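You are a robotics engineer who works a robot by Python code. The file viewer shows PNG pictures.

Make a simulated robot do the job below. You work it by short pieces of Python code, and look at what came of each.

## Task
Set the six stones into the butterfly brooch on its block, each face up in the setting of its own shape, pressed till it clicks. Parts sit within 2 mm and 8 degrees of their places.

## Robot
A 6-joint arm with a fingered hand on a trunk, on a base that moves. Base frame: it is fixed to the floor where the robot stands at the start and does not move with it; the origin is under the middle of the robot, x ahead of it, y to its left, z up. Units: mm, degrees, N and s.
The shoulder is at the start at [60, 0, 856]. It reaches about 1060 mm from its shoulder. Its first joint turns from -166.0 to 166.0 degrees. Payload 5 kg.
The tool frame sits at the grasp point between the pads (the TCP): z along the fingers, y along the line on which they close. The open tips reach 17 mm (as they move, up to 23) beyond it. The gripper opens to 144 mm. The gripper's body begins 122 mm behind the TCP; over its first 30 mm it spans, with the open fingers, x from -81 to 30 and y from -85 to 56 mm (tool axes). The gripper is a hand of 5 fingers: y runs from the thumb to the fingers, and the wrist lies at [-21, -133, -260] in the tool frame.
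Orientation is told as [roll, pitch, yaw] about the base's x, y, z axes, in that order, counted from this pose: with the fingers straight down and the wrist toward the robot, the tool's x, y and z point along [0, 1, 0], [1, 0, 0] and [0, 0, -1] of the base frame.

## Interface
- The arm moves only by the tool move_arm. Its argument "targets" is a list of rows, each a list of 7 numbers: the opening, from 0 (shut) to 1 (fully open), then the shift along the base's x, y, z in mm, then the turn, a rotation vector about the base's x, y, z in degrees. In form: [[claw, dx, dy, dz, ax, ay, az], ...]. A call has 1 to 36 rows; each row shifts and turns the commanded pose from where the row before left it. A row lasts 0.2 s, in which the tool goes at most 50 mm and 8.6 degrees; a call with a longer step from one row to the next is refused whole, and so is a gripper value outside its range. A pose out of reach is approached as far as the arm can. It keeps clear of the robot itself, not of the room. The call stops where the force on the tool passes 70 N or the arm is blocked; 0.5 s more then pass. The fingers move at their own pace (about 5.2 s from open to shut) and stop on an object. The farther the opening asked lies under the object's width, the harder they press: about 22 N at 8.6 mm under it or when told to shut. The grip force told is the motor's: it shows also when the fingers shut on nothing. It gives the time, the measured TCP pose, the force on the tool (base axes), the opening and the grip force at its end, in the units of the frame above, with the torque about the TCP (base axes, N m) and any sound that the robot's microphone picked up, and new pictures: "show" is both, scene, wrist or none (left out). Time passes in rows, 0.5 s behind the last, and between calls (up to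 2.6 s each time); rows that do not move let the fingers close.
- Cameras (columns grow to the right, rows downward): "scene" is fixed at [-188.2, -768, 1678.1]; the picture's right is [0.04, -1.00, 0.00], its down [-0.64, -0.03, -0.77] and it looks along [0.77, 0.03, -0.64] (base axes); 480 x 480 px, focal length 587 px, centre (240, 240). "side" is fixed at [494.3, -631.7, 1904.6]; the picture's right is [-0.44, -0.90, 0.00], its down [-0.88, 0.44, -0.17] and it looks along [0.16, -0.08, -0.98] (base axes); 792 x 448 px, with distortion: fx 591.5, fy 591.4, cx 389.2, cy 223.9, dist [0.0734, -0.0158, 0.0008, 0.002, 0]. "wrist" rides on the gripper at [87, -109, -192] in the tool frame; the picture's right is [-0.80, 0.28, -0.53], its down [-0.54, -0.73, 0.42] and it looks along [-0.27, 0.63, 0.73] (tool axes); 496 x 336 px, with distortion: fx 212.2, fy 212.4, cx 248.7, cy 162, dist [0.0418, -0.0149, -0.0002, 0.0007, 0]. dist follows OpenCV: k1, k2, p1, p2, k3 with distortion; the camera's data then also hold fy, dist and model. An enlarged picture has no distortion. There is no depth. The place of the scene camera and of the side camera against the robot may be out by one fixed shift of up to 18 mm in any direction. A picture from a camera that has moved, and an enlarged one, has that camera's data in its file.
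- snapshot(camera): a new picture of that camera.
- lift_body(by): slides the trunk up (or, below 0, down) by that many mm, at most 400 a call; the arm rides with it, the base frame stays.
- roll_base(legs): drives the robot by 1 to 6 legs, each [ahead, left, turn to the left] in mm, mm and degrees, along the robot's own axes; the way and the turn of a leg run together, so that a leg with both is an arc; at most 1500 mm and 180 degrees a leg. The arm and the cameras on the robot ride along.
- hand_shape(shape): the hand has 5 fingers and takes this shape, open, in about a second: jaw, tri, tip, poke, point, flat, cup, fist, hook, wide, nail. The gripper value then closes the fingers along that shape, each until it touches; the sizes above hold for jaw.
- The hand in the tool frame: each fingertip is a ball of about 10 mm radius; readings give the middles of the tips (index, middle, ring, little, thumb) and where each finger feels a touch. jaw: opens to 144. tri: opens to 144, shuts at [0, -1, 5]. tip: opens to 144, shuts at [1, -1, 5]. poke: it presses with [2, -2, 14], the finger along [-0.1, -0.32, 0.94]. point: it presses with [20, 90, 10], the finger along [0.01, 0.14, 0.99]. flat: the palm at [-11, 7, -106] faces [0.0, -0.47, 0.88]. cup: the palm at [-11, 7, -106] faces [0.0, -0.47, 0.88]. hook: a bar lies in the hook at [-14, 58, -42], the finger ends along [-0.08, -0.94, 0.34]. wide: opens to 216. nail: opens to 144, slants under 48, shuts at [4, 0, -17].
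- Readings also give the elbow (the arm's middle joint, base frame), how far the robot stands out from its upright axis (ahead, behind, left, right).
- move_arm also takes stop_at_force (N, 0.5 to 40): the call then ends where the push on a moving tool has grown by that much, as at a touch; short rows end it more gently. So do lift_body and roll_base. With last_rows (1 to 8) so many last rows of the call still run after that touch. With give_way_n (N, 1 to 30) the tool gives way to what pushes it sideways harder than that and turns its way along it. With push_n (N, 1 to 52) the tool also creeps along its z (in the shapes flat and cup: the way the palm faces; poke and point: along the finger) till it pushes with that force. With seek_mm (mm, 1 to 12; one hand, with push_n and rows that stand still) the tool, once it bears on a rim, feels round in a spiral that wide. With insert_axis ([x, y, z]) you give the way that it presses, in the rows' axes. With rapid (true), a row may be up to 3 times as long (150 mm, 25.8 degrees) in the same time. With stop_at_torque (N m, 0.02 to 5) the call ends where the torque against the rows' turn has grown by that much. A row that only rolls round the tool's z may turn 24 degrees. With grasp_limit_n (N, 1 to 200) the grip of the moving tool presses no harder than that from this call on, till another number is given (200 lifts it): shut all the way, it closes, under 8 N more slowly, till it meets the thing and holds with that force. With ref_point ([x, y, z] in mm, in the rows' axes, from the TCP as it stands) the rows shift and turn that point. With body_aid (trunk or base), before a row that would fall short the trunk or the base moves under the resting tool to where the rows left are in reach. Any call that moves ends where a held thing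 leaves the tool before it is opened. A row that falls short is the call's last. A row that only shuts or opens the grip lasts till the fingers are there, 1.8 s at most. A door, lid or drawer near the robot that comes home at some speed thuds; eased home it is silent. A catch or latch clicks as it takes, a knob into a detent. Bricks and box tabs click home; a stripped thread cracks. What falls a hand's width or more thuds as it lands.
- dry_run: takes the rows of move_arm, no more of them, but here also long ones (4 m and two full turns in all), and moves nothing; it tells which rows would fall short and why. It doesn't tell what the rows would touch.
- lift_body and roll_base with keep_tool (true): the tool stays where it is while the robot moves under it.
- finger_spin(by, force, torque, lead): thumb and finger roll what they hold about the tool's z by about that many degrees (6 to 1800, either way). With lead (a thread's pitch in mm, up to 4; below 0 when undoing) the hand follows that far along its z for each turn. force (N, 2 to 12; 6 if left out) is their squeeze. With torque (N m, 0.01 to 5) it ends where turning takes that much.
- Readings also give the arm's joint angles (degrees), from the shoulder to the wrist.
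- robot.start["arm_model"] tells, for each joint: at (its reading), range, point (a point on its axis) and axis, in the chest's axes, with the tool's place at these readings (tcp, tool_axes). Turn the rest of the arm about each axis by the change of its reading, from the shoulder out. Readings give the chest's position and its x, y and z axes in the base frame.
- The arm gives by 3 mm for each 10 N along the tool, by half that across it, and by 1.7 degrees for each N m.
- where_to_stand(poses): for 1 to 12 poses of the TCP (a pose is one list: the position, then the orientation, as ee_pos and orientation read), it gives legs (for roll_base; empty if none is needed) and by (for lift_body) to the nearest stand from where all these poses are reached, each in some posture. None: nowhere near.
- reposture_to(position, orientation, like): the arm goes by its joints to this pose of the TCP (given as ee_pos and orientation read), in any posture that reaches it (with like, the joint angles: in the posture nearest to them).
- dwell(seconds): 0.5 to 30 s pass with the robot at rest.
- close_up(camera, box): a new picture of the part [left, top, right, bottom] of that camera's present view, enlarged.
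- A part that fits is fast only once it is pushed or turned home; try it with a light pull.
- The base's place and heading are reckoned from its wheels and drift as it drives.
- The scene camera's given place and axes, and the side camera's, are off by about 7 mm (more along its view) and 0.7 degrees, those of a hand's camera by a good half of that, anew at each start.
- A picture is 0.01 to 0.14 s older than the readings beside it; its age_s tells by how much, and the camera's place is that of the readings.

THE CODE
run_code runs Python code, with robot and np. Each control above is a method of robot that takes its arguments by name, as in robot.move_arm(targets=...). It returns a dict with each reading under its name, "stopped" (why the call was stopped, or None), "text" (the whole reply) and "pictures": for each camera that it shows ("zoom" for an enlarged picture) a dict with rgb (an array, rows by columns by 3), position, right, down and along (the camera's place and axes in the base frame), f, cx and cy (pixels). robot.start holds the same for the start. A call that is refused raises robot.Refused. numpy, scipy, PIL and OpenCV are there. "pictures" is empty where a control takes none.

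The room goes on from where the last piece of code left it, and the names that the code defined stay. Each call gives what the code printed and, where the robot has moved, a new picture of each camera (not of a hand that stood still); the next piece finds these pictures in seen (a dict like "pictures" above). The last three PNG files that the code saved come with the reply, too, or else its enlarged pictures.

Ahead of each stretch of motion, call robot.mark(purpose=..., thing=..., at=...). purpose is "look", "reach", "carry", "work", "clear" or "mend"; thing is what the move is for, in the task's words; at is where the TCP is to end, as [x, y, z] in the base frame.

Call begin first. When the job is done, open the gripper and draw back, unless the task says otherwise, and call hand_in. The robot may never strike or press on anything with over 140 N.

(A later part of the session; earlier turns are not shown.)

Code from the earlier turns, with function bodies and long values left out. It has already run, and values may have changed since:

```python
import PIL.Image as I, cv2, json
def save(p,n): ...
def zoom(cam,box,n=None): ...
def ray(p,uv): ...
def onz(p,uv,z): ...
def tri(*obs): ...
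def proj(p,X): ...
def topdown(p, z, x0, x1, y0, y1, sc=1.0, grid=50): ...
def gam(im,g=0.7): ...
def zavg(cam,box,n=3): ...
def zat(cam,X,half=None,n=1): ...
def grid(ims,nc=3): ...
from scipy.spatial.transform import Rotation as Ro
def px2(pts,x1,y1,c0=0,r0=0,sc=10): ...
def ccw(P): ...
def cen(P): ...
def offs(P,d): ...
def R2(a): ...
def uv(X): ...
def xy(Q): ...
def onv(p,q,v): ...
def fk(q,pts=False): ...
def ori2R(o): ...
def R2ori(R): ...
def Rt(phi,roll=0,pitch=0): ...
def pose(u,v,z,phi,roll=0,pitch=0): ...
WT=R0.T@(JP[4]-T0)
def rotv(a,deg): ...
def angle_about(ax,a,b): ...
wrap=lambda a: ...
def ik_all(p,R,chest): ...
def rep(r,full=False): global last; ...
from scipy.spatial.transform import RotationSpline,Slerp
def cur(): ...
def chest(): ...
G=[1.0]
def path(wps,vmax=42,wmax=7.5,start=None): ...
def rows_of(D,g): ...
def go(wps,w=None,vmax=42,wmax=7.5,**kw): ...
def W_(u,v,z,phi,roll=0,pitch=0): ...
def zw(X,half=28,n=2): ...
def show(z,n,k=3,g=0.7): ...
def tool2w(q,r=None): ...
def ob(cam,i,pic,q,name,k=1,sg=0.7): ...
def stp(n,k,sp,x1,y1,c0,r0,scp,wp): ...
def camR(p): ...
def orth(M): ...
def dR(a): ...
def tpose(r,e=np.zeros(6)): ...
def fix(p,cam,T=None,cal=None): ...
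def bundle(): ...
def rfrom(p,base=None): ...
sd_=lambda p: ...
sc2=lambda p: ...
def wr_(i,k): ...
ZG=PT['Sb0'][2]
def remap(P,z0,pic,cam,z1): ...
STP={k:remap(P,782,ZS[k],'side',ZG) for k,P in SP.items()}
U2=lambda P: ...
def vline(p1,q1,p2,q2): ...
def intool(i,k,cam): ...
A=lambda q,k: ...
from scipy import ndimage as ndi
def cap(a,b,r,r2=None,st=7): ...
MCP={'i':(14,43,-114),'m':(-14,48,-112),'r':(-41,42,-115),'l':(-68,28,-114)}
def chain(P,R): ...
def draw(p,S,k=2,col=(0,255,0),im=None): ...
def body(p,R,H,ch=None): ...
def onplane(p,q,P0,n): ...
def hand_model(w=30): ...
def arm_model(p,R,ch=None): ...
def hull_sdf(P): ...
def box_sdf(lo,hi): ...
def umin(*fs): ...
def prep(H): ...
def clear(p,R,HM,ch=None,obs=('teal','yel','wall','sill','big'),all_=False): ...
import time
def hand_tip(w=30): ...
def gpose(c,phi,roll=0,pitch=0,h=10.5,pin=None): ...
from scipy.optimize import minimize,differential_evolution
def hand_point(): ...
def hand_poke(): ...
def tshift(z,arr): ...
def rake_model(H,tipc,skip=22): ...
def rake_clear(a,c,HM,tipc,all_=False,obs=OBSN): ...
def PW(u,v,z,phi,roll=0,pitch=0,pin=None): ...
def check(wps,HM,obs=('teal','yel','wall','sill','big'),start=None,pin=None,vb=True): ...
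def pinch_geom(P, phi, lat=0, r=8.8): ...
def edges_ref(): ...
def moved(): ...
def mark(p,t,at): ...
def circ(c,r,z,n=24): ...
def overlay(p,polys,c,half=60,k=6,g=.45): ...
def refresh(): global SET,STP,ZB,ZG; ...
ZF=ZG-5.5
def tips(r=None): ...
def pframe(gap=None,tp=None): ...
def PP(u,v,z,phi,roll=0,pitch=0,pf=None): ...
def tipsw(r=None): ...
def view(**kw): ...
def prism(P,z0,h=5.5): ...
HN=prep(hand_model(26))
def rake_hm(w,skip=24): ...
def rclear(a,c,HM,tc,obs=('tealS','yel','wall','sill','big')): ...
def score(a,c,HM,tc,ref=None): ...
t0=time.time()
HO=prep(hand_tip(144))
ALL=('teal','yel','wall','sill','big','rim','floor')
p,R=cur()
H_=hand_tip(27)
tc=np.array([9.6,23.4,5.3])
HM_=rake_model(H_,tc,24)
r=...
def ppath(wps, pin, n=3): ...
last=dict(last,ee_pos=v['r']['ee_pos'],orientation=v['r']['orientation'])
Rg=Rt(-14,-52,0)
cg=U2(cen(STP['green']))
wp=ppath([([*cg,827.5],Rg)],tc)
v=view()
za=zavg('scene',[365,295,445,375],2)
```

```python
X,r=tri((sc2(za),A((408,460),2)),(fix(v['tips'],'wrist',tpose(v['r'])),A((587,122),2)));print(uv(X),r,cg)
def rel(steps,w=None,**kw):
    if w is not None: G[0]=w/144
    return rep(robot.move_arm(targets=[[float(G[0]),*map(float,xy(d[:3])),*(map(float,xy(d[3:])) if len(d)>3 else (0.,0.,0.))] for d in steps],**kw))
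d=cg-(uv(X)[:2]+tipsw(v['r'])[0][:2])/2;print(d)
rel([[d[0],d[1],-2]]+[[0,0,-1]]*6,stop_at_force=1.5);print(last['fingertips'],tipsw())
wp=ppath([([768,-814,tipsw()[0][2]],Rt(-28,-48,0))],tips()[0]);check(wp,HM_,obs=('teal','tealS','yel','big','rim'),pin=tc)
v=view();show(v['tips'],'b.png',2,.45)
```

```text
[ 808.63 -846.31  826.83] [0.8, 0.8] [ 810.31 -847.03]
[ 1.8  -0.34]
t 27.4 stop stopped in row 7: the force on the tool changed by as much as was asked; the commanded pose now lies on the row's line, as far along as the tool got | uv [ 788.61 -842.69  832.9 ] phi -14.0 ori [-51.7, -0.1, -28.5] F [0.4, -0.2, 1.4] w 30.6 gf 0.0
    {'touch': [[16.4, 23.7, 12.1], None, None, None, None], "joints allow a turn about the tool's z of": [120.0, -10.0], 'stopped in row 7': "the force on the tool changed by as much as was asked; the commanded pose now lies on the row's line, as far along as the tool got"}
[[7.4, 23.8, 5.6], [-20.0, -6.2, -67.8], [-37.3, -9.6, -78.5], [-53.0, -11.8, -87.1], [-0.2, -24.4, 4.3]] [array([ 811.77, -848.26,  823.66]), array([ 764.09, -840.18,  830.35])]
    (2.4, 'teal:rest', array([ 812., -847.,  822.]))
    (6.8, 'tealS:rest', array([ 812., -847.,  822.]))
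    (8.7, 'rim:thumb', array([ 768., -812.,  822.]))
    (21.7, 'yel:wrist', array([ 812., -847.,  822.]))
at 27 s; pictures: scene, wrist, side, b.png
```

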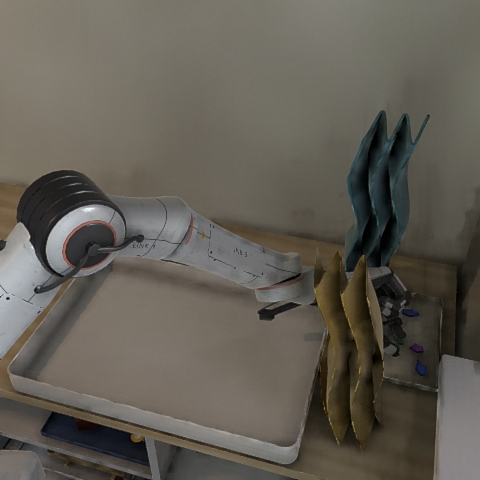

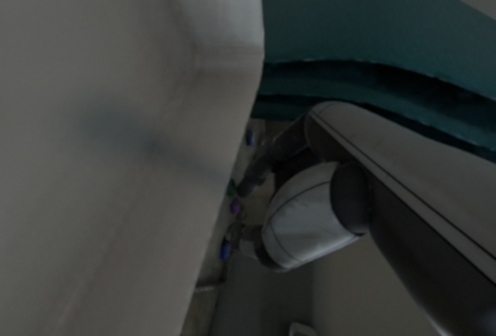

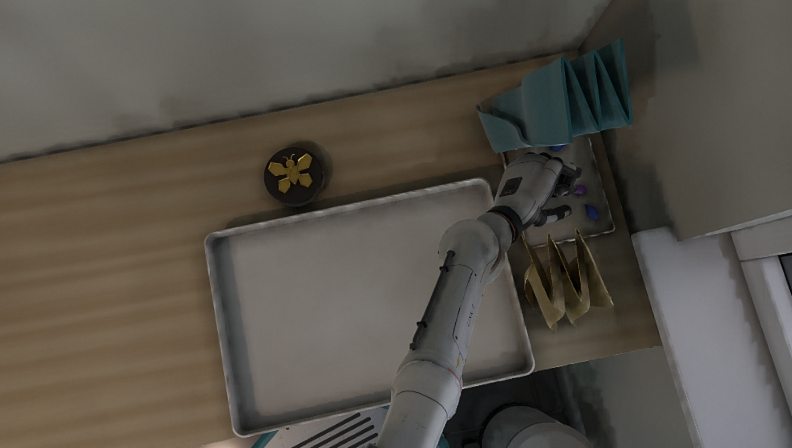

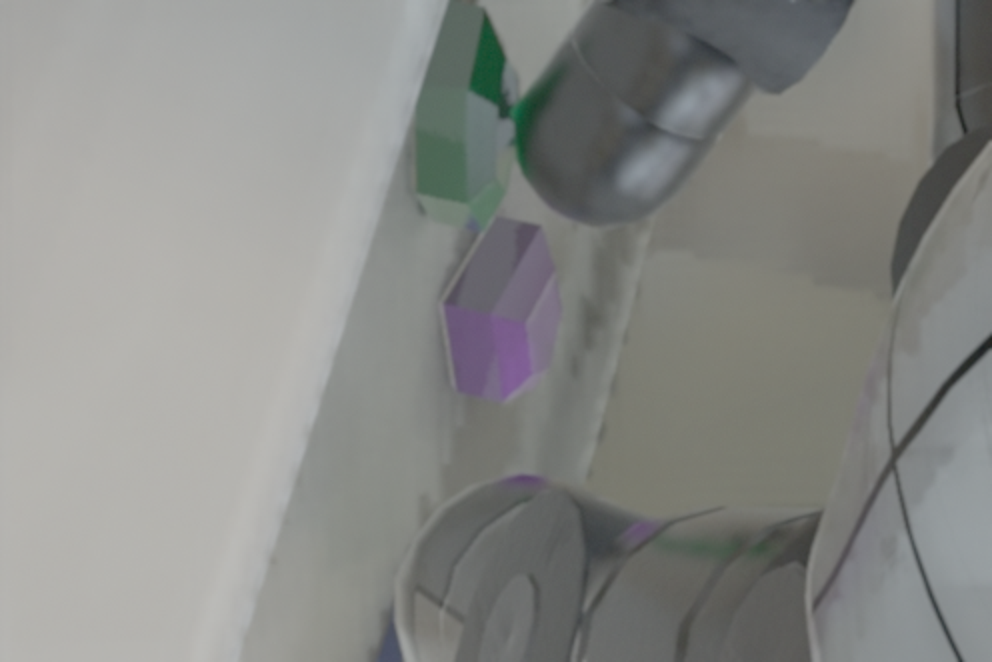

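```python
mark('work','green body stone',wp[-1][0])
rel([[-1.5,1.5,0],[-2.5,2.5,0],[-3,3,0],[-2,2,0]]);print(last['fingertips'],tipsw())
za=zavg('scene',[365,295,445,375],1);show(za,'a.png',2,.5);v=view();show(v['tips'],'b.png',2,.45)
```

```text
t 28.7 stop None | uv [ 779.06 -834.52  833.3 ] phi -14.0 ori [-51.5, -0.3, -28.5] F [-0.2, -0.2, 1.5] w 30.6 gf 0.0
    {'touch': [[16.2, 24.0, 11.6], None, None, None, None], "joints allow a turn about the tool's z of": [120.0, -10.0]}
[[9.0, 23.4, 6.4], [-21.4, -6.6, -67.8], [-37.4, -10.4, -78.0], [-51.9, -12.4, -88.4], [-0.2, -24.4, 4.3]] [array([ 801.97, -839.62,  822.4 ]), array([ 754.56, -832.01,  830.65])]
at 29 s; pictures: scene, wrist, side, a.png, b.png
```

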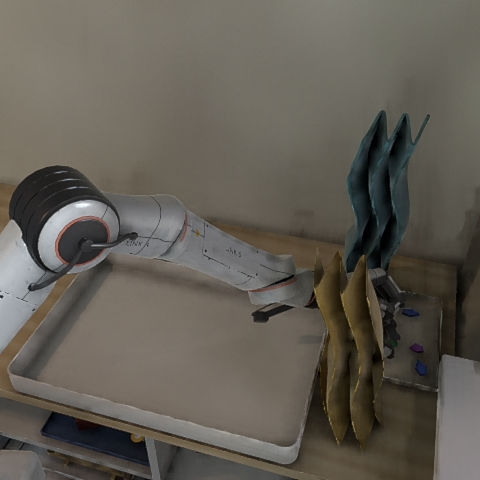

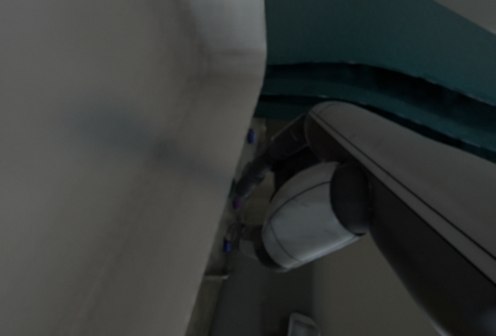

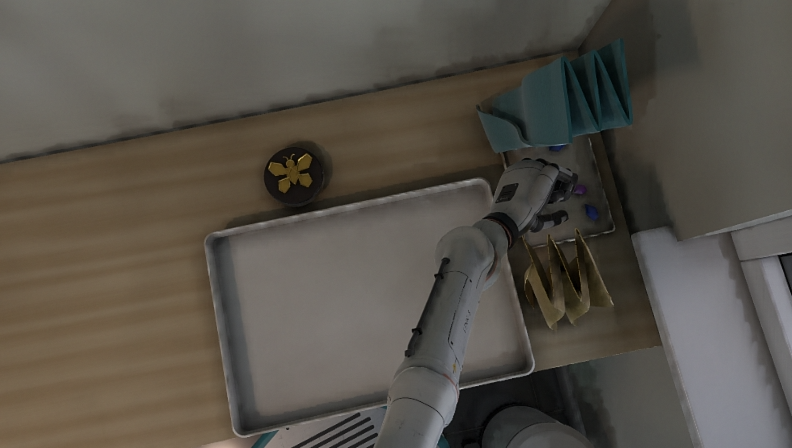

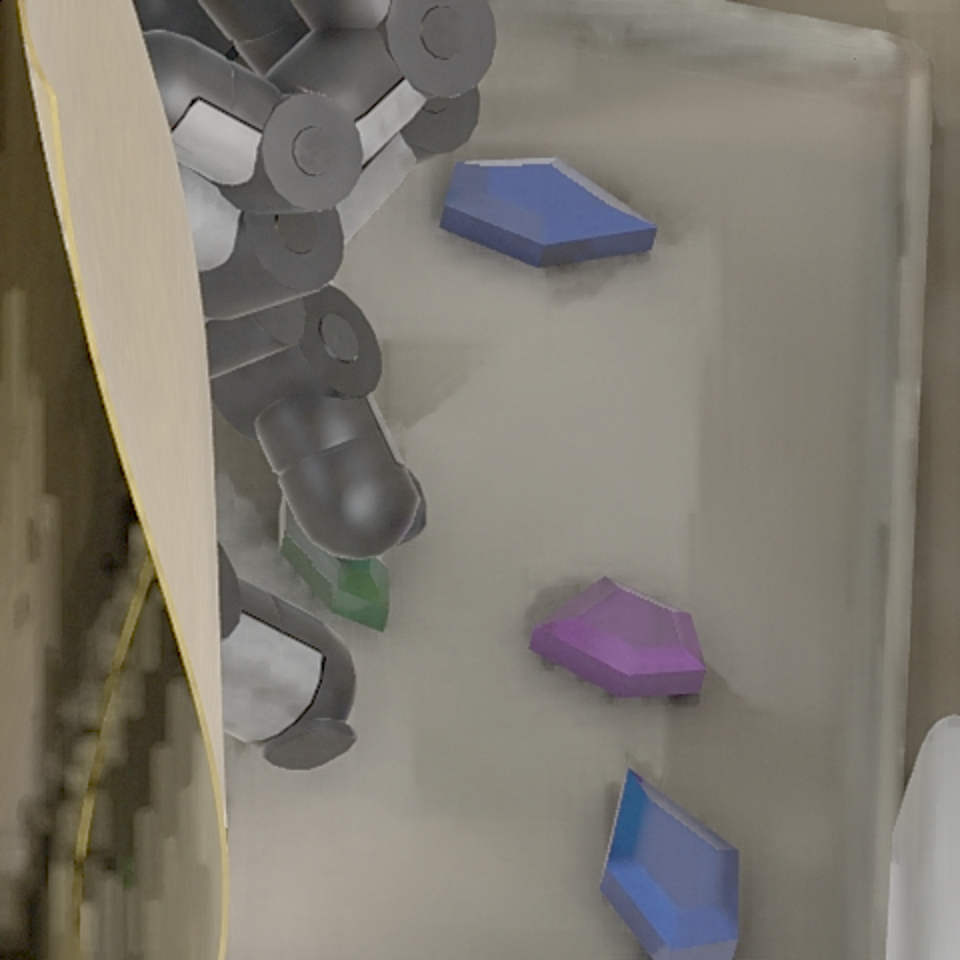

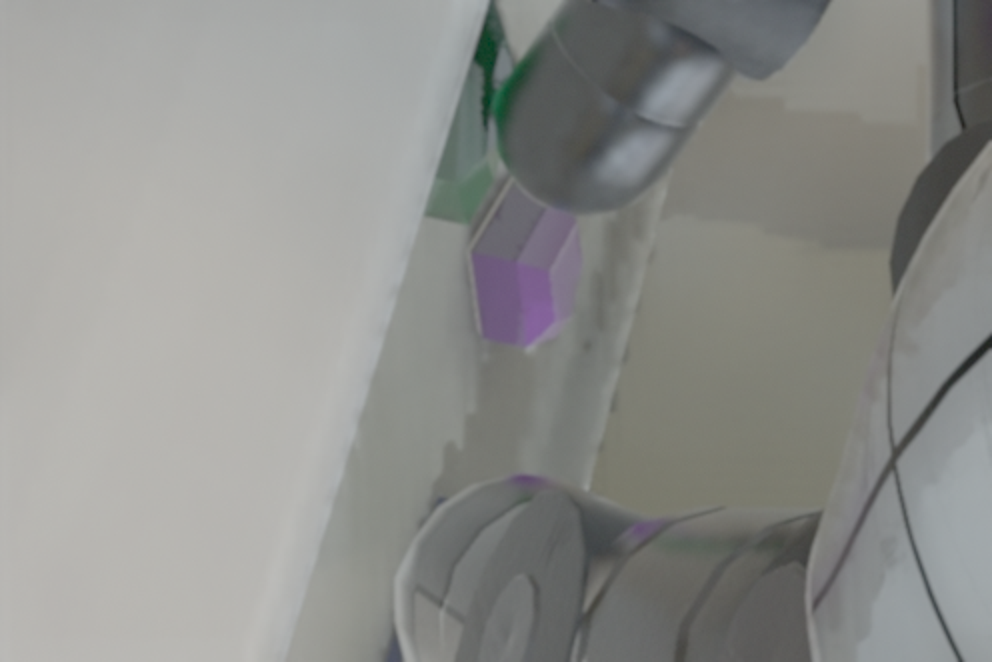

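```python
tc=np.array([9.2,23.4,5.8]);zt=uv(tool2w(tc))[2]
wp=ppath([([768,-803,zt],Rt(-22,-50,0))],tc);check(wp,HM_,obs=('teal','yel','big','rim'),pin=tc)
go(wp,vmax=6,wmax=2);print(last['fingertips'],tipsw())
cp=U2(cen(STP['purple1']))
wp=ppath([([768,-803,zt+7],Rt(-22,-50,0)),([779,-838,zt+9],Rt(-24,-50,0)),([*cp,zt+5.5],Rt(-26,-50,0))],tc);check(wp,HM_,obs=('teal','yel','big','rim'),pin=tc)
mark('reach','purple lower-wing stone',wp[-1][0])
go(wp,vmax=12,wmax=3);v=view();print(last['fingertips'],tipsw(),tipsw(v['r']),cp)
za=zavg('scene',[365,305,445,385],1);show(za,'a.png',2,.5);show(v['tips'],'b.png',2,.45)
```

```text
(8.3, 'rim:thumb', array([ 768., -803.,  823.]))
    (11.8, 'teal:rest', array([ 802., -839.,  823.]))
    (17.1, 'yel:wrist', array([ 802., -839.,  823.]))
    (19.4, 'big:thumb', array([ 768., -803.,  823.]))
t 31.0 stop None | uv [ 745.39 -794.58  832.9 ] phi -21.8 ori [-50.1, 0.2, -36.3] F [-0.2, 0.1, -0.4] w 31.4 gf 0.0
    {"joints allow a turn about the tool's z of": [130.0, -10.0]}
[[10.2, 24.3, 6.4], [-21.4, -6.6, -67.8], [-37.4, -10.4, -78.0], [-51.9, -12.4, -88.4], [-0.2, -24.4, 4.3]] [array([ 768.52, -802.07,  820.88]), array([ 721.45, -788.7 ,  830.38])]
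    (7.8, 'rim:thumb', array([ 768., -802.,  822.]))
    (9.7, 'teal:index', array([ 790., -872.,  828.]))
    (18.5, 'big:thumb', array([ 768., -802.,  822.]))
    (19.3, 'yel:arm', array([ 790., -872.,  828.]))
t 33.1 stop None | uv [ 769.87 -864.06  838.6 ] phi -25.9 ori [-49.9, 0.0, -40.4] F [0.9, 0.1, -0.2] w 31.4 gf 0.1
    {"joints allow a turn about the tool's z of": [90.0, -10.0]}
[[8.8, 24.1, 5.2], [-21.4, -6.6, -67.8], [-38.4, -9.8, -78.3], [-51.9, -12.4, -88.4], [-0.2, -24.4, 4.3]] [array([ 792.28, -873.07,  828.52]), array([ 746.42, -856.48,  835.98])] [array([ 791.67, -873.63,  829.44]), array([ 745.81, -857.03,  836.9 ])] [ 789.58 -872.26]
at 33 s; pictures: scene, wrist, side, a.png, b.png
```

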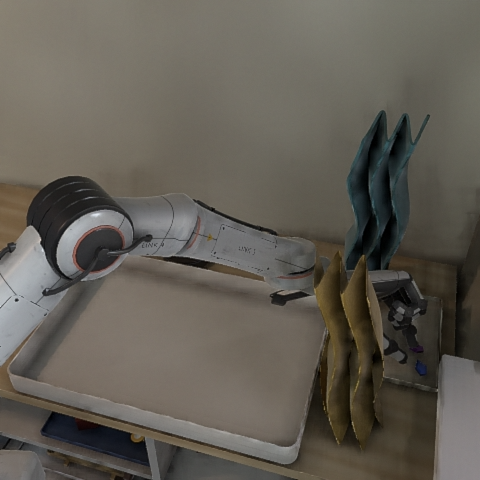

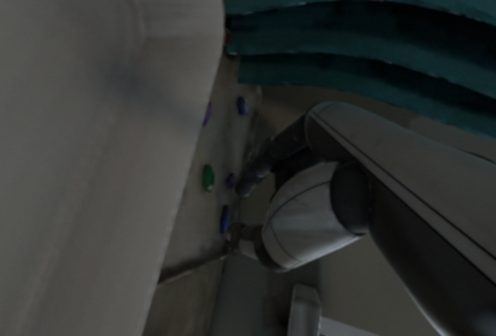

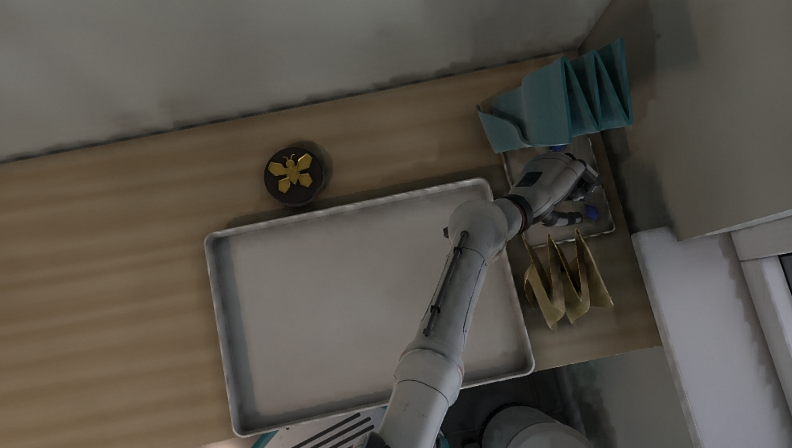

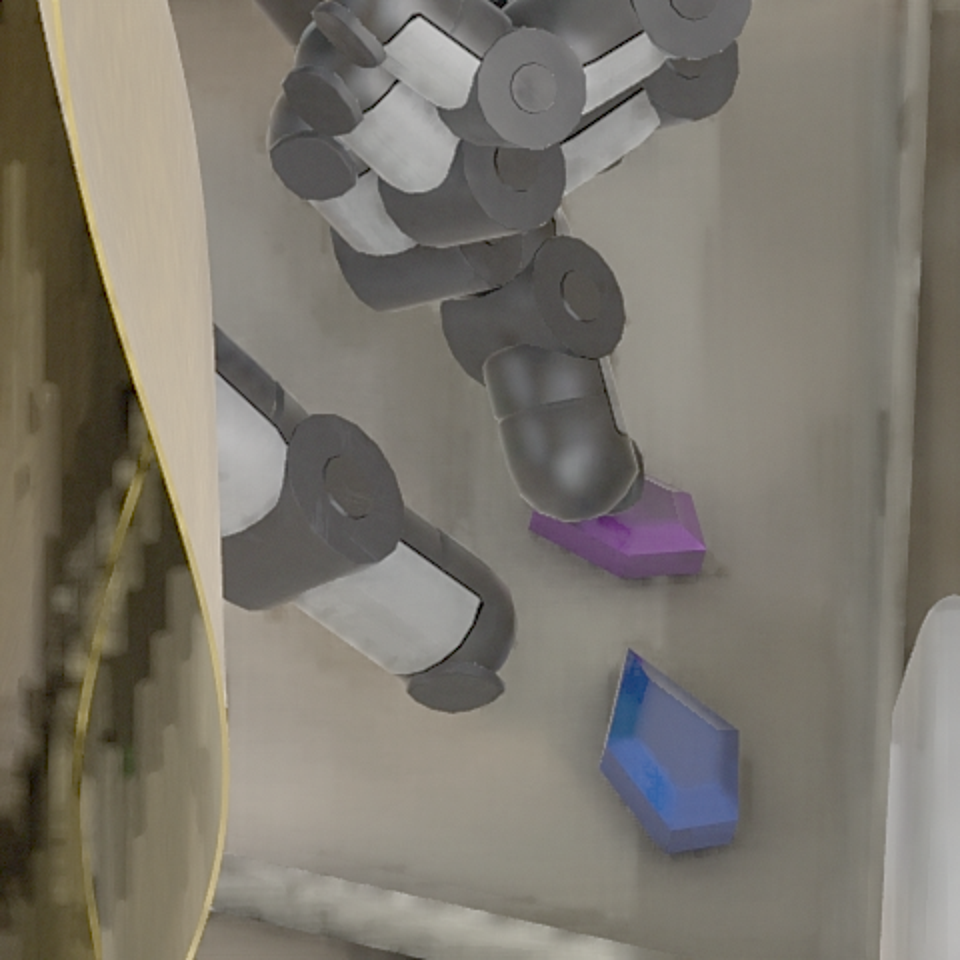

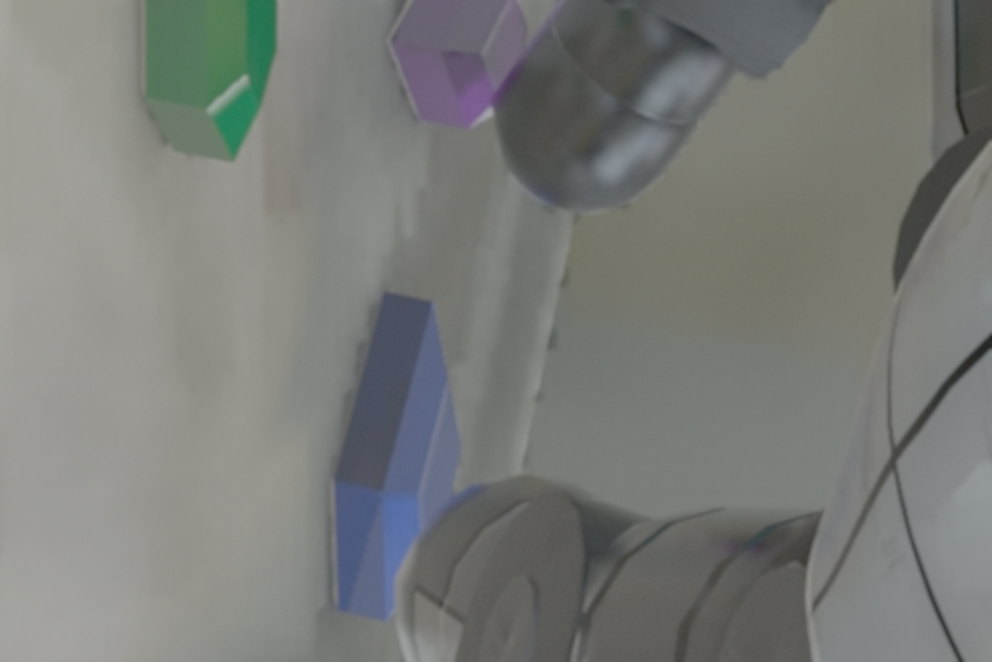

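```python
X,r=tri((sc2(za),A((570,455),2)),(fix(v['tips'],'wrist',tpose(v['r'])),A((590,118),2)));print(uv(X),r,cp)
print('pred in scene',proj(sc2(za),[xy(t) for t in tipsw(v['r'])])*2,proj(sc2(za),xy([*cp,ZG]))*2)
HG,HTOP=5.5,8.0
MOD={k:P-cen(P) for k,P in STP.items()}   # outline at angle 0 = as first seen (base xy)
a_=np.arange(12)*np.pi/6;MOD['red']=6.0*np.c_[np.cos(a_),np.sin(a_)]
def mesh(k):
    P=MOD[k];n=len(P);Vt=np.vstack([np.c_[P,np.zeros(n)],np.c_[P,np.full(n,HG)],np.c_[P*.6,np.full(n,HTOP)]])
    F=[list(range(n))[::-1],list(range(2*n,3*n))]+[[o+i,o+(i+1)%n,o+n+(i+1)%n,o+n+i] for o in(0,n) for i in range(n)]
    N=np.array([np.cross(Vt[f[1]]-Vt[f[0]],Vt[f[2]]-Vt[f[1]]) for f in F]);E={}
    for j,f in enumerate(F):
        for a,b in zip(f,f[1:]+f[:1]): E.setdefault((min(a,b),max(a,b)),[]).append(j)
    return Vt,N,np.array([Vt[f[0]] for f in F]),np.array(list(E)),np.array(list(E.values()))
MESH={k:mesh(k) for k in MOD}
def vis_edges(k,t,R,p):
    Vt,N,F0,E,EF=MESH[k];c=R.T@(p['position']-t);vis=((c-F0)*N).sum(1)>0;n=vis[EF].sum(1)
    q=proj(p,Vt@R.T+t);m=n>0;return q[E[m,0]],q[E[m,1]],np.where(n[m]==1,1,.5)
def grads(p,sg):
    im=np.log(np.asarray(p['rgb'],'float32')+12);im=np.dstack([im.mean(2),(im[...,0]-im[...,1])*1.2,(im[...,2]-im[...,1])*1.2])
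    return np.dstack([ndi.gaussian_filter(im,(sg,sg,0),order=(0,1,0)),ndi.gaussian_filter(im,(sg,sg,0),order=(1,0,0))])*sg*2.5
TS=np.linspace(.08,.92,12)[None,:,None]
def samp(g,q):
    q=q.reshape(-1,2).astype('float32');f=lambda h:cv2.remap(h,q[None,:,0],q[None,:,1],cv2.INTER_LINEAR)[0]
    return f(g[0]),f(g[1])
def escore(a,b,w,g):
    d=b-a;L=np.linalg.norm(d,axis=1)+1e-6;n=np.repeat(np.c_[d[:,1],-d[:,0]]/L[:,None],12,0)
    gx,gy=samp(g,a[:,None]+d[:,None]*TS);m=np.linalg.norm(gx*n[:,:1]+gy*n[:,1:],axis=1)-.5*np.linalg.norm(gx*n[:,1:]-gy*n[:,:1],axis=1)
    m=np.maximum(m,0);return ((m/(m+.25)).reshape(-1,12).mean(1)*L*w).sum()/(L*w).sum()
def gpack(p,sg): g=grads(p,sg);return np.ascontiguousarray(g[...,:3]),np.ascontiguousarray(g[...,3:])
def fitgen(edgefn,pics,x0,rng,seed=0,it=35):
    x=np.array(x0,float);rng=np.array(rng,float)
    for j,sg in enumerate((3,1.3)):
        gs=[gpack(p,sg) for p in pics];f=lambda x:-np.mean([escore(*edgefn(x,p),g) for p,g in zip(pics,gs)])
        if j==0: x=differential_evolution(f,list(zip(x-rng,x+rng)),seed=seed,popsize=15,maxiter=it,tol=0,polish=False,x0=x).x
        r=minimize(f,x,method='Nelder-Mead',options=dict(initial_simplex=np.vstack([x,x+np.diag(np.minimum(rng*.1,1.0))]),xatol=.01,fatol=1e-5));x=r.x
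    return x,-r.fun
def draw_edges(p,EL,half=None,size=600,g=.45):
    q=np.vstack([np.vstack(e[:2]) for e in EL]);c=(q.max(0)+q.min(0))/2;half=half or max(40,.8*np.ptp(q,axis=0).max());k=size/2/half
    M=np.array([[k,0,-k*(c[0]-half)],[0,k,-k*(c[1]-half)]]);im=cv2.warpAffine(gam(p['rgb'],g),M,(size,size),flags=cv2.INTER_CUBIC)
    for i,e in enumerate(EL):
        for a,b in zip(e[0],e[1]):
            for t in np.linspace(0,1,max(2,int(np.linalg.norm(b-a)*k/9))):
                cv2.circle(im,tuple(np.round((M[:,:2]@(a+(b-a)*t)+M[:,2])*16).astype(int).tolist()),14,[(255,255,0),(0,255,255),(255,0,0)][i%3],-1,cv2.LINE_AA,4)
    return im
Rz=lambda a:rotv([0,0,1],a)
def fit_flat(k,pics,c0,a0,z0,rng=(6,6,25),out='a.png',it=35):
    fn=lambda x,p:vis_edges(k,xy([x[0],x[1],z0+(x[3] if len(x)>3 else 0)]),Rz(x[2]),p)
    x,sc=fitgen(fn,pics,[*c0,a0]+[0]*(len(rng)-3),rng,it=it);print(k,'uv,angle',x,'score %.2f'%sc)
    if out: I.fromarray(np.hstack([draw_edges(p,[fn(x,p)]) for p in pics])).save(out)
    return x
def wz(X,v,half=28,n=2): return fix(zw(X,half,n),'wrist',tpose(v['r']))
pf_=fix(v['full'],'wrist',tpose(v['r']));g0=onz(pf_,(208,178),809);print(uv(g0))
pg=wz(g0,v);xg=fit_flat('green',[pg],uv(g0)[:2],0,ZF,(6,14,90),it=60)
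xp=fit_flat('purple1',[wz(xy([*cp,809]),v)],cp,0,ZF,(6,14,20),out='b.png')
```

```text
[ 791.76 -872.98  827.64] [0.1, 0.1] [ 789.58 -872.26]
pred in scene [[576.03 449.57]
 [450.97 613.88]] [[544.43 536.34]]
[ 788.69 -815.84  809.  ]
green uv,angle [ 788.58 -818.28  -24.68] score 0.62
purple1 uv,angle [ 799.19 -884.67    1.52] score 0.55
at 33 s; pictures: a.png, b.png
```

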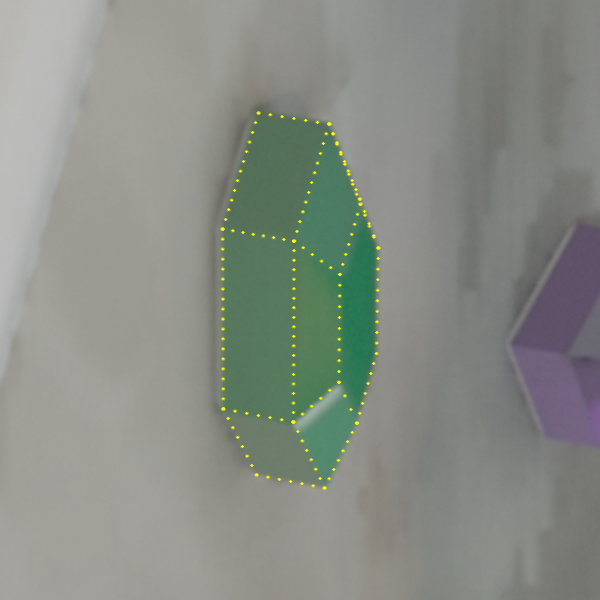

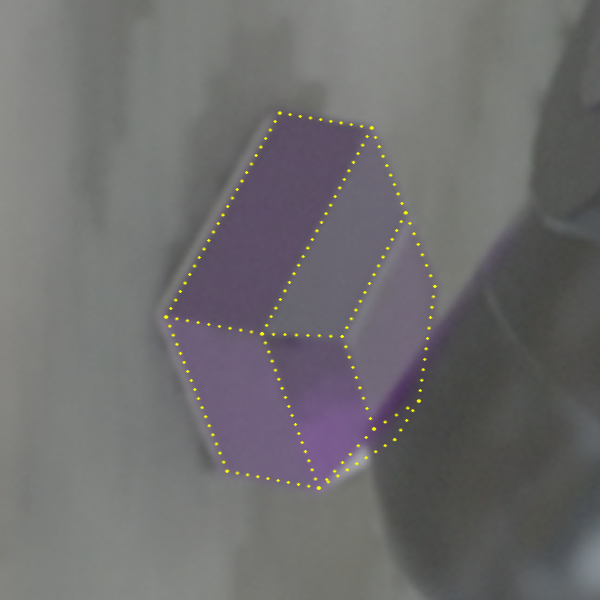

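```python
xp=fit_flat('purple1',[wz(xy([799,-885,809]),v),sc2(za)],[799,-885],0,ZF,(4,4,10),out='b.png')
xb=fit_flat('blue1',[wz(xy([752.5,-895,809]),v)],[752.5,-895],0,ZF,(4,8,10),out=None)
POS={'purple1':xp[:3],'green':xg[:3],'blue1':np.r_[U2(cen(STP['blue1'])),0],'blue2':np.r_[U2(cen(STP['blue2'])),0],'purple2':np.r_[U2(cen(STP['purple2'])),0],'red':np.array([909.5,-777,0])}
def poly(k,x=None): x=POS[k] if x is None else x;return U2(MOD[k]@R2(x[2]).T)+x[:2]
res=[]
for phi in range(-50,-5,4):
    for ro in range(-60,-35,3):
        for pi in(-4,0,4):
            cl_,fl=rclear([phi,ro,pi],xy([xp[0]-1,xp[1]+1,822]),HM_,tc,obs=('teal','yel','big'));res.append((cl_[0],round(fl),phi,ro,pi))
print(sorted([r for r in res if r[1]>=2],reverse=True)[:6])
print('green',sorted([(clear(*gpose(xy([*xg[:2],805]),phi,ro,h=11),HN),phi,ro) for phi in range(-66,-45,4) for ro in range(-50,-10,2)],reverse=True)[:5])
for c in((765,-850),(760,-840),(770,-855)): print(c,sorted([(clear(*gpose(xy([*c,805]),phi,ro,h=11),HN),phi,ro) for phi in(-26,-32) for ro in range(-54,-30,2)],reverse=True)[:3])
```

```text
purple1 uv,angle [ 799.06 -884.75    1.01] score 0.50
blue1 uv,angle [ 752.67 -894.54   -0.76] score 0.53
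[((11.0, 'big:cam'), 2, -22, -54, -4), ((9.4, 'big:cam'), 6, -18, -57, 0), ((7.9, 'yel:arm'), 2, -22, -51, -4), ((7.7, 'teal:index'), 2, -26, -48, -4), ((7.6, 'teal:rest'), 6, -22, -51, 0), ((7.5, 'yel:wrist'), 2, -18, -54, -4)]
green [((9.9, 'teal:palm'), -66, -20), ((9.6, 'yel:arm'), -66, -18), ((8.5, 'teal:palm'), -62, -20), ((7.1, 'teal:palm'), -66, -22), ((5.9, 'teal:palm'), -62, -22)]
(765, -850) [((21.4, 'yel:arm'), -32, -46), ((17.5, 'big:cam'), -32, -48), ((15.6, 'yel:arm'), -26, -48)]
(760, -840) [((24.3, 'big:cam'), -32, -46), ((18.2, 'yel:arm'), -32, -44), ((17.5, 'big:cam'), -26, -48)]
(770, -855) [((17.2, 'teal:index'), -32, -46), ((16.8, 'teal:index'), -32, -48), ((13.7, 'yel:arm'), -26, -48)]
at 33 s; pictures: b.png
```

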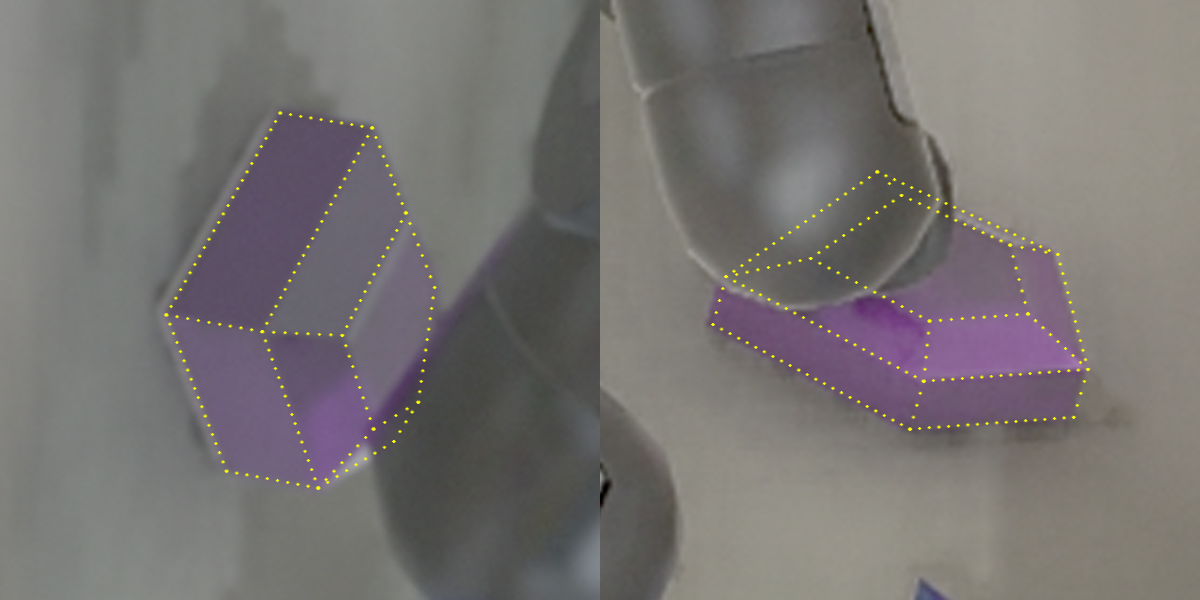

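```python
last=dict(last,ee_pos=v['r']['ee_pos'],orientation=v['r']['orientation'])
tc=tips()[0]
wp=ppath([([xp[0]-1,xp[1]+1,826],Rt(-21,-54,-2))],tc);check(wp,HM_,obs=('teal','yel','big','rim'),pin=tc)
P,R,D=path(wp,6,2.5);rows=rows_of(D,G[0])+[[G[0],0,0,-1,0,0,0]]*7
rep(robot.move_arm(targets=rows,stop_at_force=2));print(last['fingertips'],tipsw())
if last.get('touch') and abs(tipsw()[0][2]-823)<2.5:
    tc=tips()[0];zt=uv(tool2w(tc))[2]
    wp=ppath([([764,-850,zt-.3],ori2R(last['orientation']))],tc)
    wp=ppath([([765,-851,zt-.3],Rz(-6)@ori2R(last['orientation']))],tc);w_=check(wp,HM_,obs=('teal','yel','big','rim'),pin=tc)
    if min(x[0] for x in w_.values())>2:
        mark('work','purple lower-wing stone',wp[-1][0]);go(wp,vmax=6,wmax=2);print(last['fingertips'],tipsw())
za=zavg('scene',[365,305,445,385],1);show(za,'a.png',1.5,.5)
```

```text
(8.3, 'teal:index', array([ 792., -874.,  829.]))
    (14.1, 'yel:arm', array([ 798., -884.,  826.]))
    (19.2, 'big:cam', array([ 798., -884.,  826.]))
    (28.9, 'rim:thumb', array([ 792., -874.,  829.]))
t 35.0 stop stopped in row 7: the force on the tool changed by as much as was asked; the commanded pose now lies on the row's line, as far along as the tool got | uv [ 775.52 -876.34  835.5 ] phi -21.2 ori [-54.1, -2.2, -35.7] F [0.1, 0.6, 0.2] w 32.2 gf 0.1
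    {"joints allow a turn about the tool's z of": [100.0, -10.0], 'stopped in row 7': "the force on the tool changed by as much as was asked; the commanded pose now lies on the row's line, as far along as the tool got"}
[[8.8, 24.6, 6.5], [-21.3, -7.0, -67.9], [-38.4, -9.8, -78.3], [-51.9, -12.4, -88.4], [-0.2, -24.4, 4.3]] [array([ 798.79, -885.48,  825.51]), array([ 751.57, -870.91,  832.21])]
at 35 s; pictures: scene, wrist, side, a.png
```

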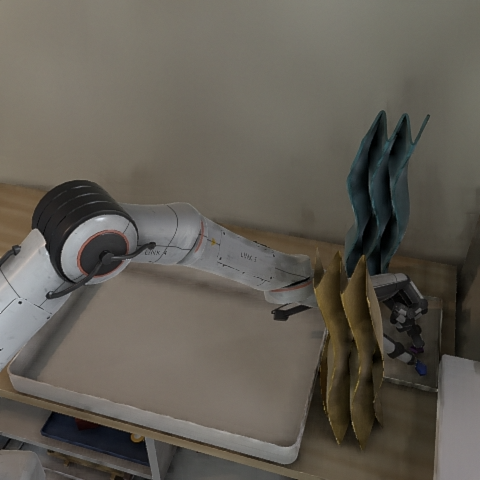

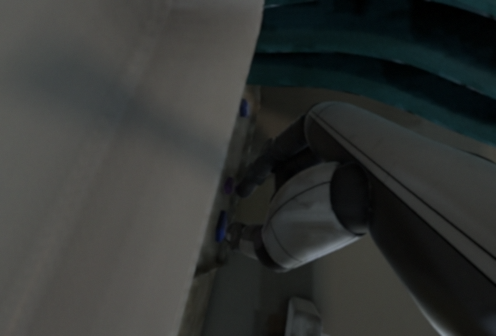

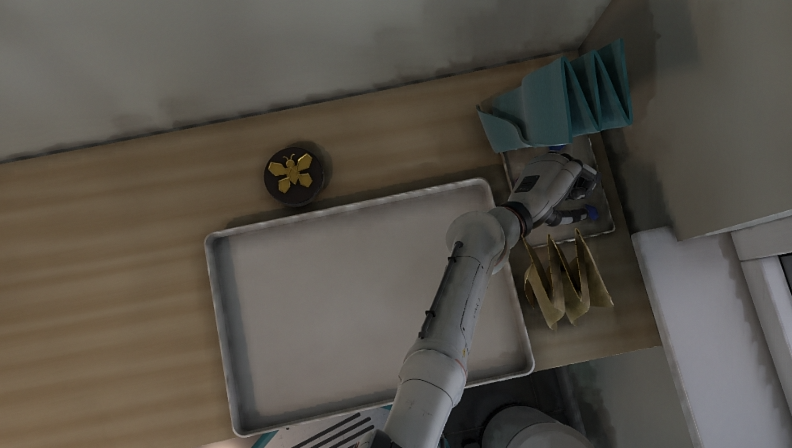

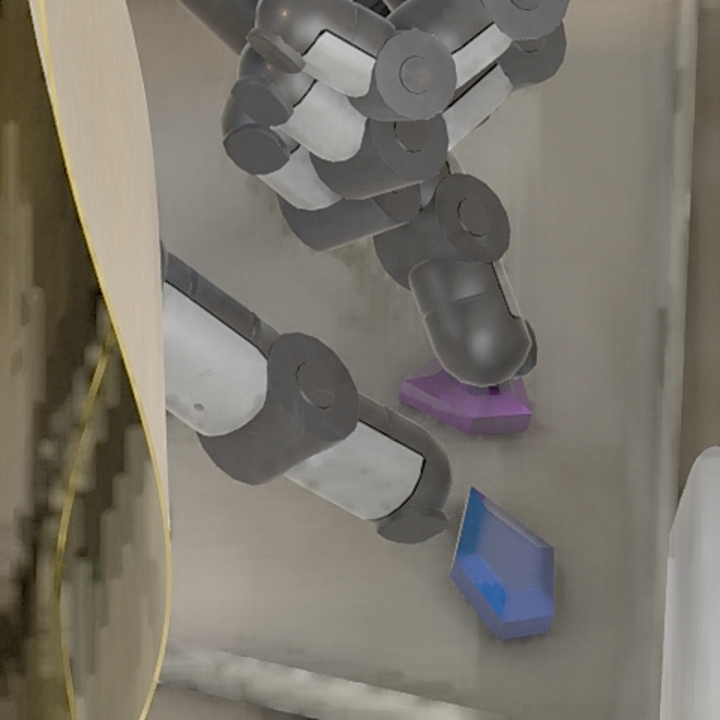

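```python
rel([[0,0,-1]]*4,stop_at_force=2.5);print(last['fingertips'],tipsw(),last['moment'])
if last.get('touch') and last['touch'][0] and abs(tipsw()[0][2]-823)<2.5:
    tc=tips()[0];zt=uv(tool2w(tc))[2]
    wp=ppath([([765,-851,zt-.3],Rz(-6)@ori2R(last['orientation']))],tc);w_=check(wp,HM_,obs=('teal','yel','big','rim'),pin=tc)
    if min(x[0] for x in w_.values())>2:
        mark('work','purple lower-wing stone',wp[-1][0]);go(wp,vmax=6,wmax=2);print(last['fingertips'],tipsw())
za=zavg('scene',[365,305,445,385],1);show(za,'a.png',1.5,.5);moved()
```

```text
t 36.0 stop stopped in row 2: the force on the tool changed by as much as was asked; the commanded pose now lies on the row's line, as far along as the tool got | uv [ 775.62 -876.31  834.  ] phi -21.2 ori [-54.1, -2.2, -35.7] F [0.3, 0.1, 0.5] w 31.2 gf 0.0
    {"joints allow a turn about the tool's z of": [100.0, -10.0], 'stopped in row 2': "the force on the tool changed by as much as was asked; the commanded pose now lies on the row's line, as far along as the tool got"}
[[7.4, 25.0, 6.2], [-21.3, -7.0, -67.9], [-38.4, -9.8, -78.3], [-51.9, -12.4, -88.4], [-0.2, -24.4, 4.3]] [array([ 799.01, -886.12,  825.34]), array([ 751.67, -870.89,  830.71])] [0.01, -0.01, 0.0]
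sculpture shift px [[-0.0, 0.0], [-0.0, 0.0], [-0.0, 0.0]]
at 36 s; pictures: scene, wrist, side, a.png
```

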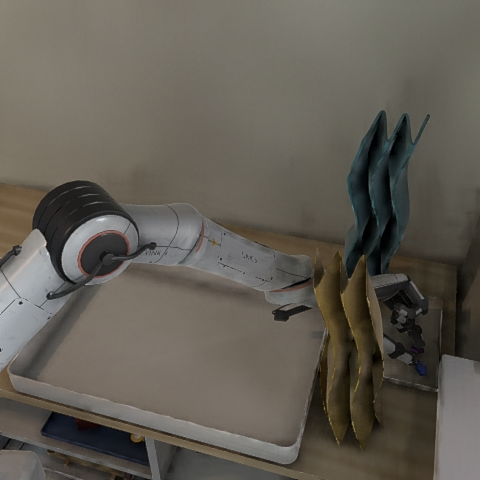

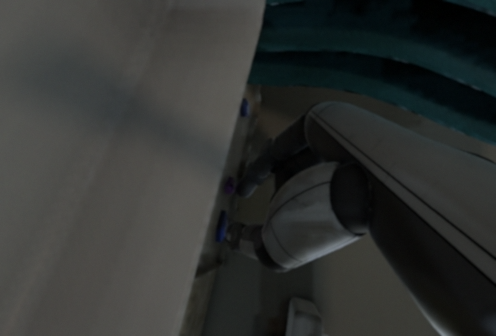

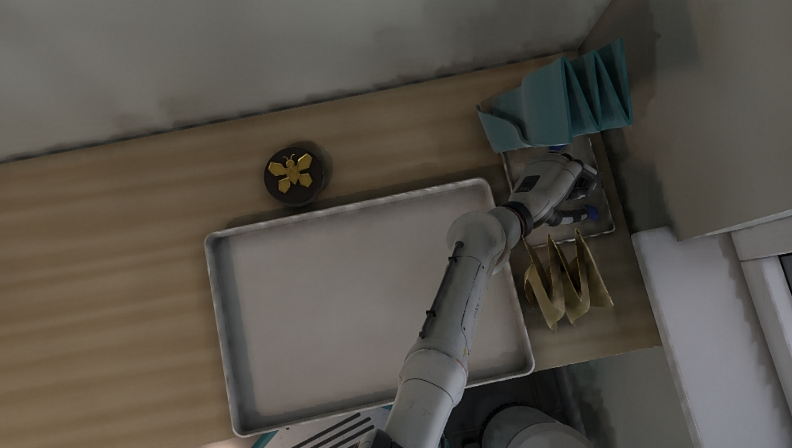

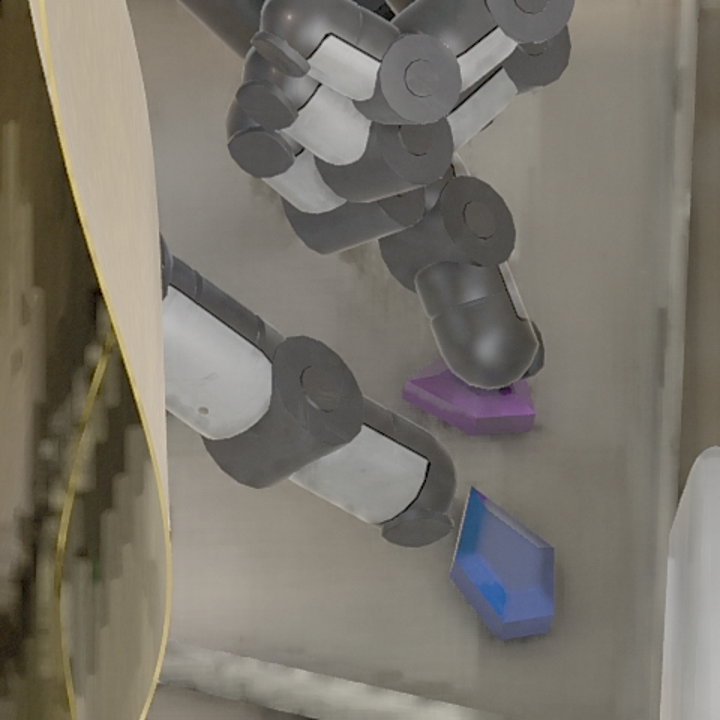

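```python
tc=tips()[0];q0=uv(tool2w(tc));Rn=ori2R(last['orientation'])
wp=ppath([(q0+[0,0,-2.2],Rn),([765,-851,q0[2]-2.4],Rz(-6)@Rn)],tc);w_=check(wp,HM_,obs=('teal','yel','big','rim'),pin=tc)
mark('work','purple lower-wing stone',wp[-1][0]);go(wp,vmax=6,wmax=2);print(last['fingertips'],tipsw())
za=zavg('scene',[365,305,445,385],1);show(za,'a.png',1.5,.5)
```

```text
(5.1, 'rim:thumb', array([ 765., -851.,  823.]))
    (9.8, 'teal:rest', array([ 799., -886.,  825.]))
    (14.7, 'big:cam', array([ 793., -880.,  823.]))
    (15.0, 'yel:arm', array([ 799., -886.,  825.]))
t 39.7 stop None | uv [ 741.21 -838.73  831.8 ] phi -27.0 ori [-53.8, -2.1, -41.5] F [0.1, 0.8, -0.4] w 32.0 gf 0.0
    {"joints allow a turn about the tool's z of": [100.0, -20.0]}
[[9.6, 26.0, 6.0], [-20.9, -7.6, -68.8], [-37.0, -9.6, -77.6], [-51.9, -12.4, -88.4], [-0.3, -25.1, 4.6]] [array([ 765.11, -849.98,  821.47]), array([ 717.18, -830.85,  828.41])]
at 40 s; pictures: scene, wrist, side, a.png
```

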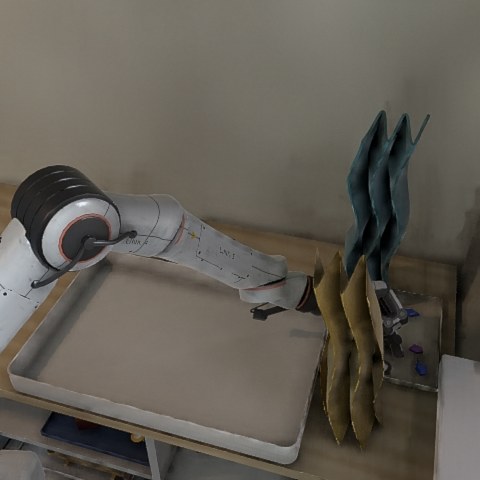

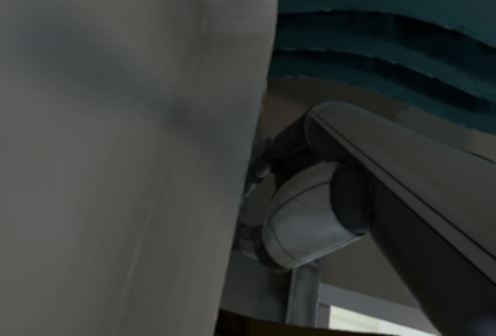

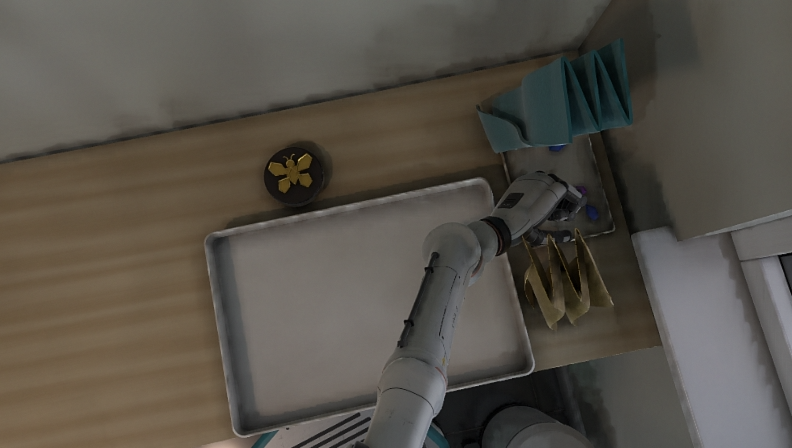

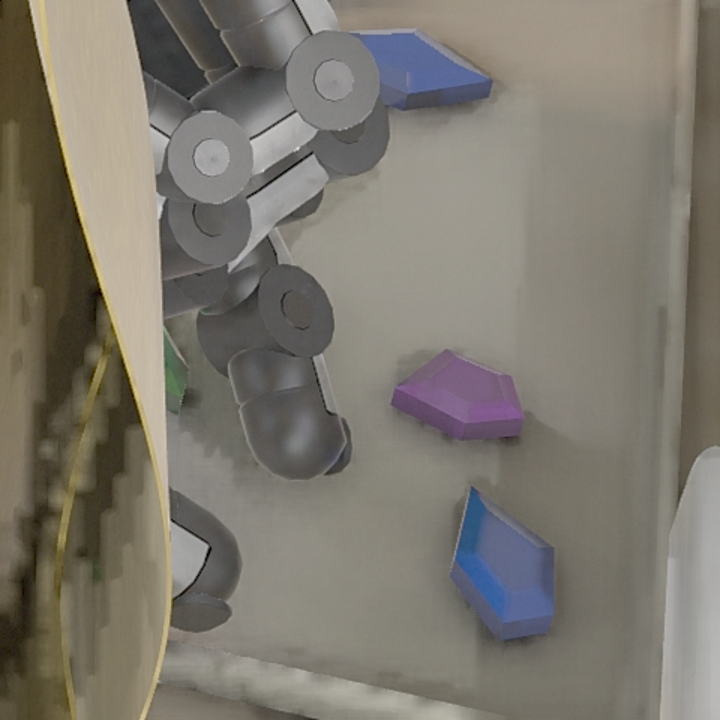

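```python
xp=fit_flat('purple1',[sc2(za)],[797,-883],0,ZF,(4,4,10),out=None);POS['purple1']=xp
res=[(clear(*gpose(xy([u,v_,805]),phi,ro,h=h),HO,obs=ALL),u,v_,h,phi,ro) for u in(770,780) for v_ in(-818,-805) for h in (45,55) for phi in(-56,-64) for ro in(-20,-24,-28)]
print(sorted(res,reverse=True)[:4])
_,u,v_,h,phi,ro=max(res)
wp=[(cur()[0]+[0,0,8],cur()[1]),gpose(xy([u,v_,805]),phi,ro,h=h)];w_=check(wp,HM_,obs=ALL)
mark('reach','green body stone',gpose(xy([*xg[:2],805]),-63,-20,h=11)[0])
if min(x[0] for x in w_.values())>4:
    go(wp,vmax=15,wmax=6)
    rep(robot.hand_shape(shape='nail'))
    rel([[0,0,0]],w=22);print(last['fingertips'])
```

```text
purple1 uv,angle [ 796.78 -883.33    3.06] score 0.58
[((11.6, 'teal:palm'), 770, -818, 55, -64, -24), ((10.2, 'rim:thumb'), 770, -818, 45, -64, -24), ((9.7, 'rim:thumb'), 780, -818, 45, -64, -20), ((9.4, 'yel:arm'), 770, -805, 55, -56, -24)]
    (4.8, 'rim:thumb', array([ 739., -841.,  828.]))
    (8.8, 'teal:palm', array([ 754., -828.,  841.]))
    (10.7, 'floor:thumb', array([ 739., -841.,  828.]))
    (16.2, 'big:cam', array([ 739., -841.,  828.]))
t 43.2 stop None | uv [ 761.83 -821.    845.9 ] phi -64.1 ori [-24.0, 0.0, -78.6] F [-0.2, 0.4, 0.5] w 32.0 gf 0.0
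    {"joints allow a turn about the tool's z of": [50.0, -70.0]}
t 44.1 stop None | uv [ 761.64 -821.05  845.8 ] phi -64.0 ori [-24.1, 0.0, -78.5] F [1.2, 0.0, -1.2] w 132.1 gf 0.0
t 47.6 stop None | uv [ 761.64 -821.05  845.8 ] phi -64.0 ori [-24.1, 0.0, -78.5] F [0.4, 0.2, 0.3] w 21.0 gf 0.2
    {'mean force': [-0.11, -0.04, -0.06], "joints allow a turn about the tool's z of": [50.0, -70.0]}
[[6.8, 22.9, -15.9], [-21.5, -6.6, -69.6], [-37.5, -11.3, -78.1], [-53.1, -12.4, -88.0], [3.5, -22.5, -17.9]]
at 48 s; pictures: scene, wrist, side
```

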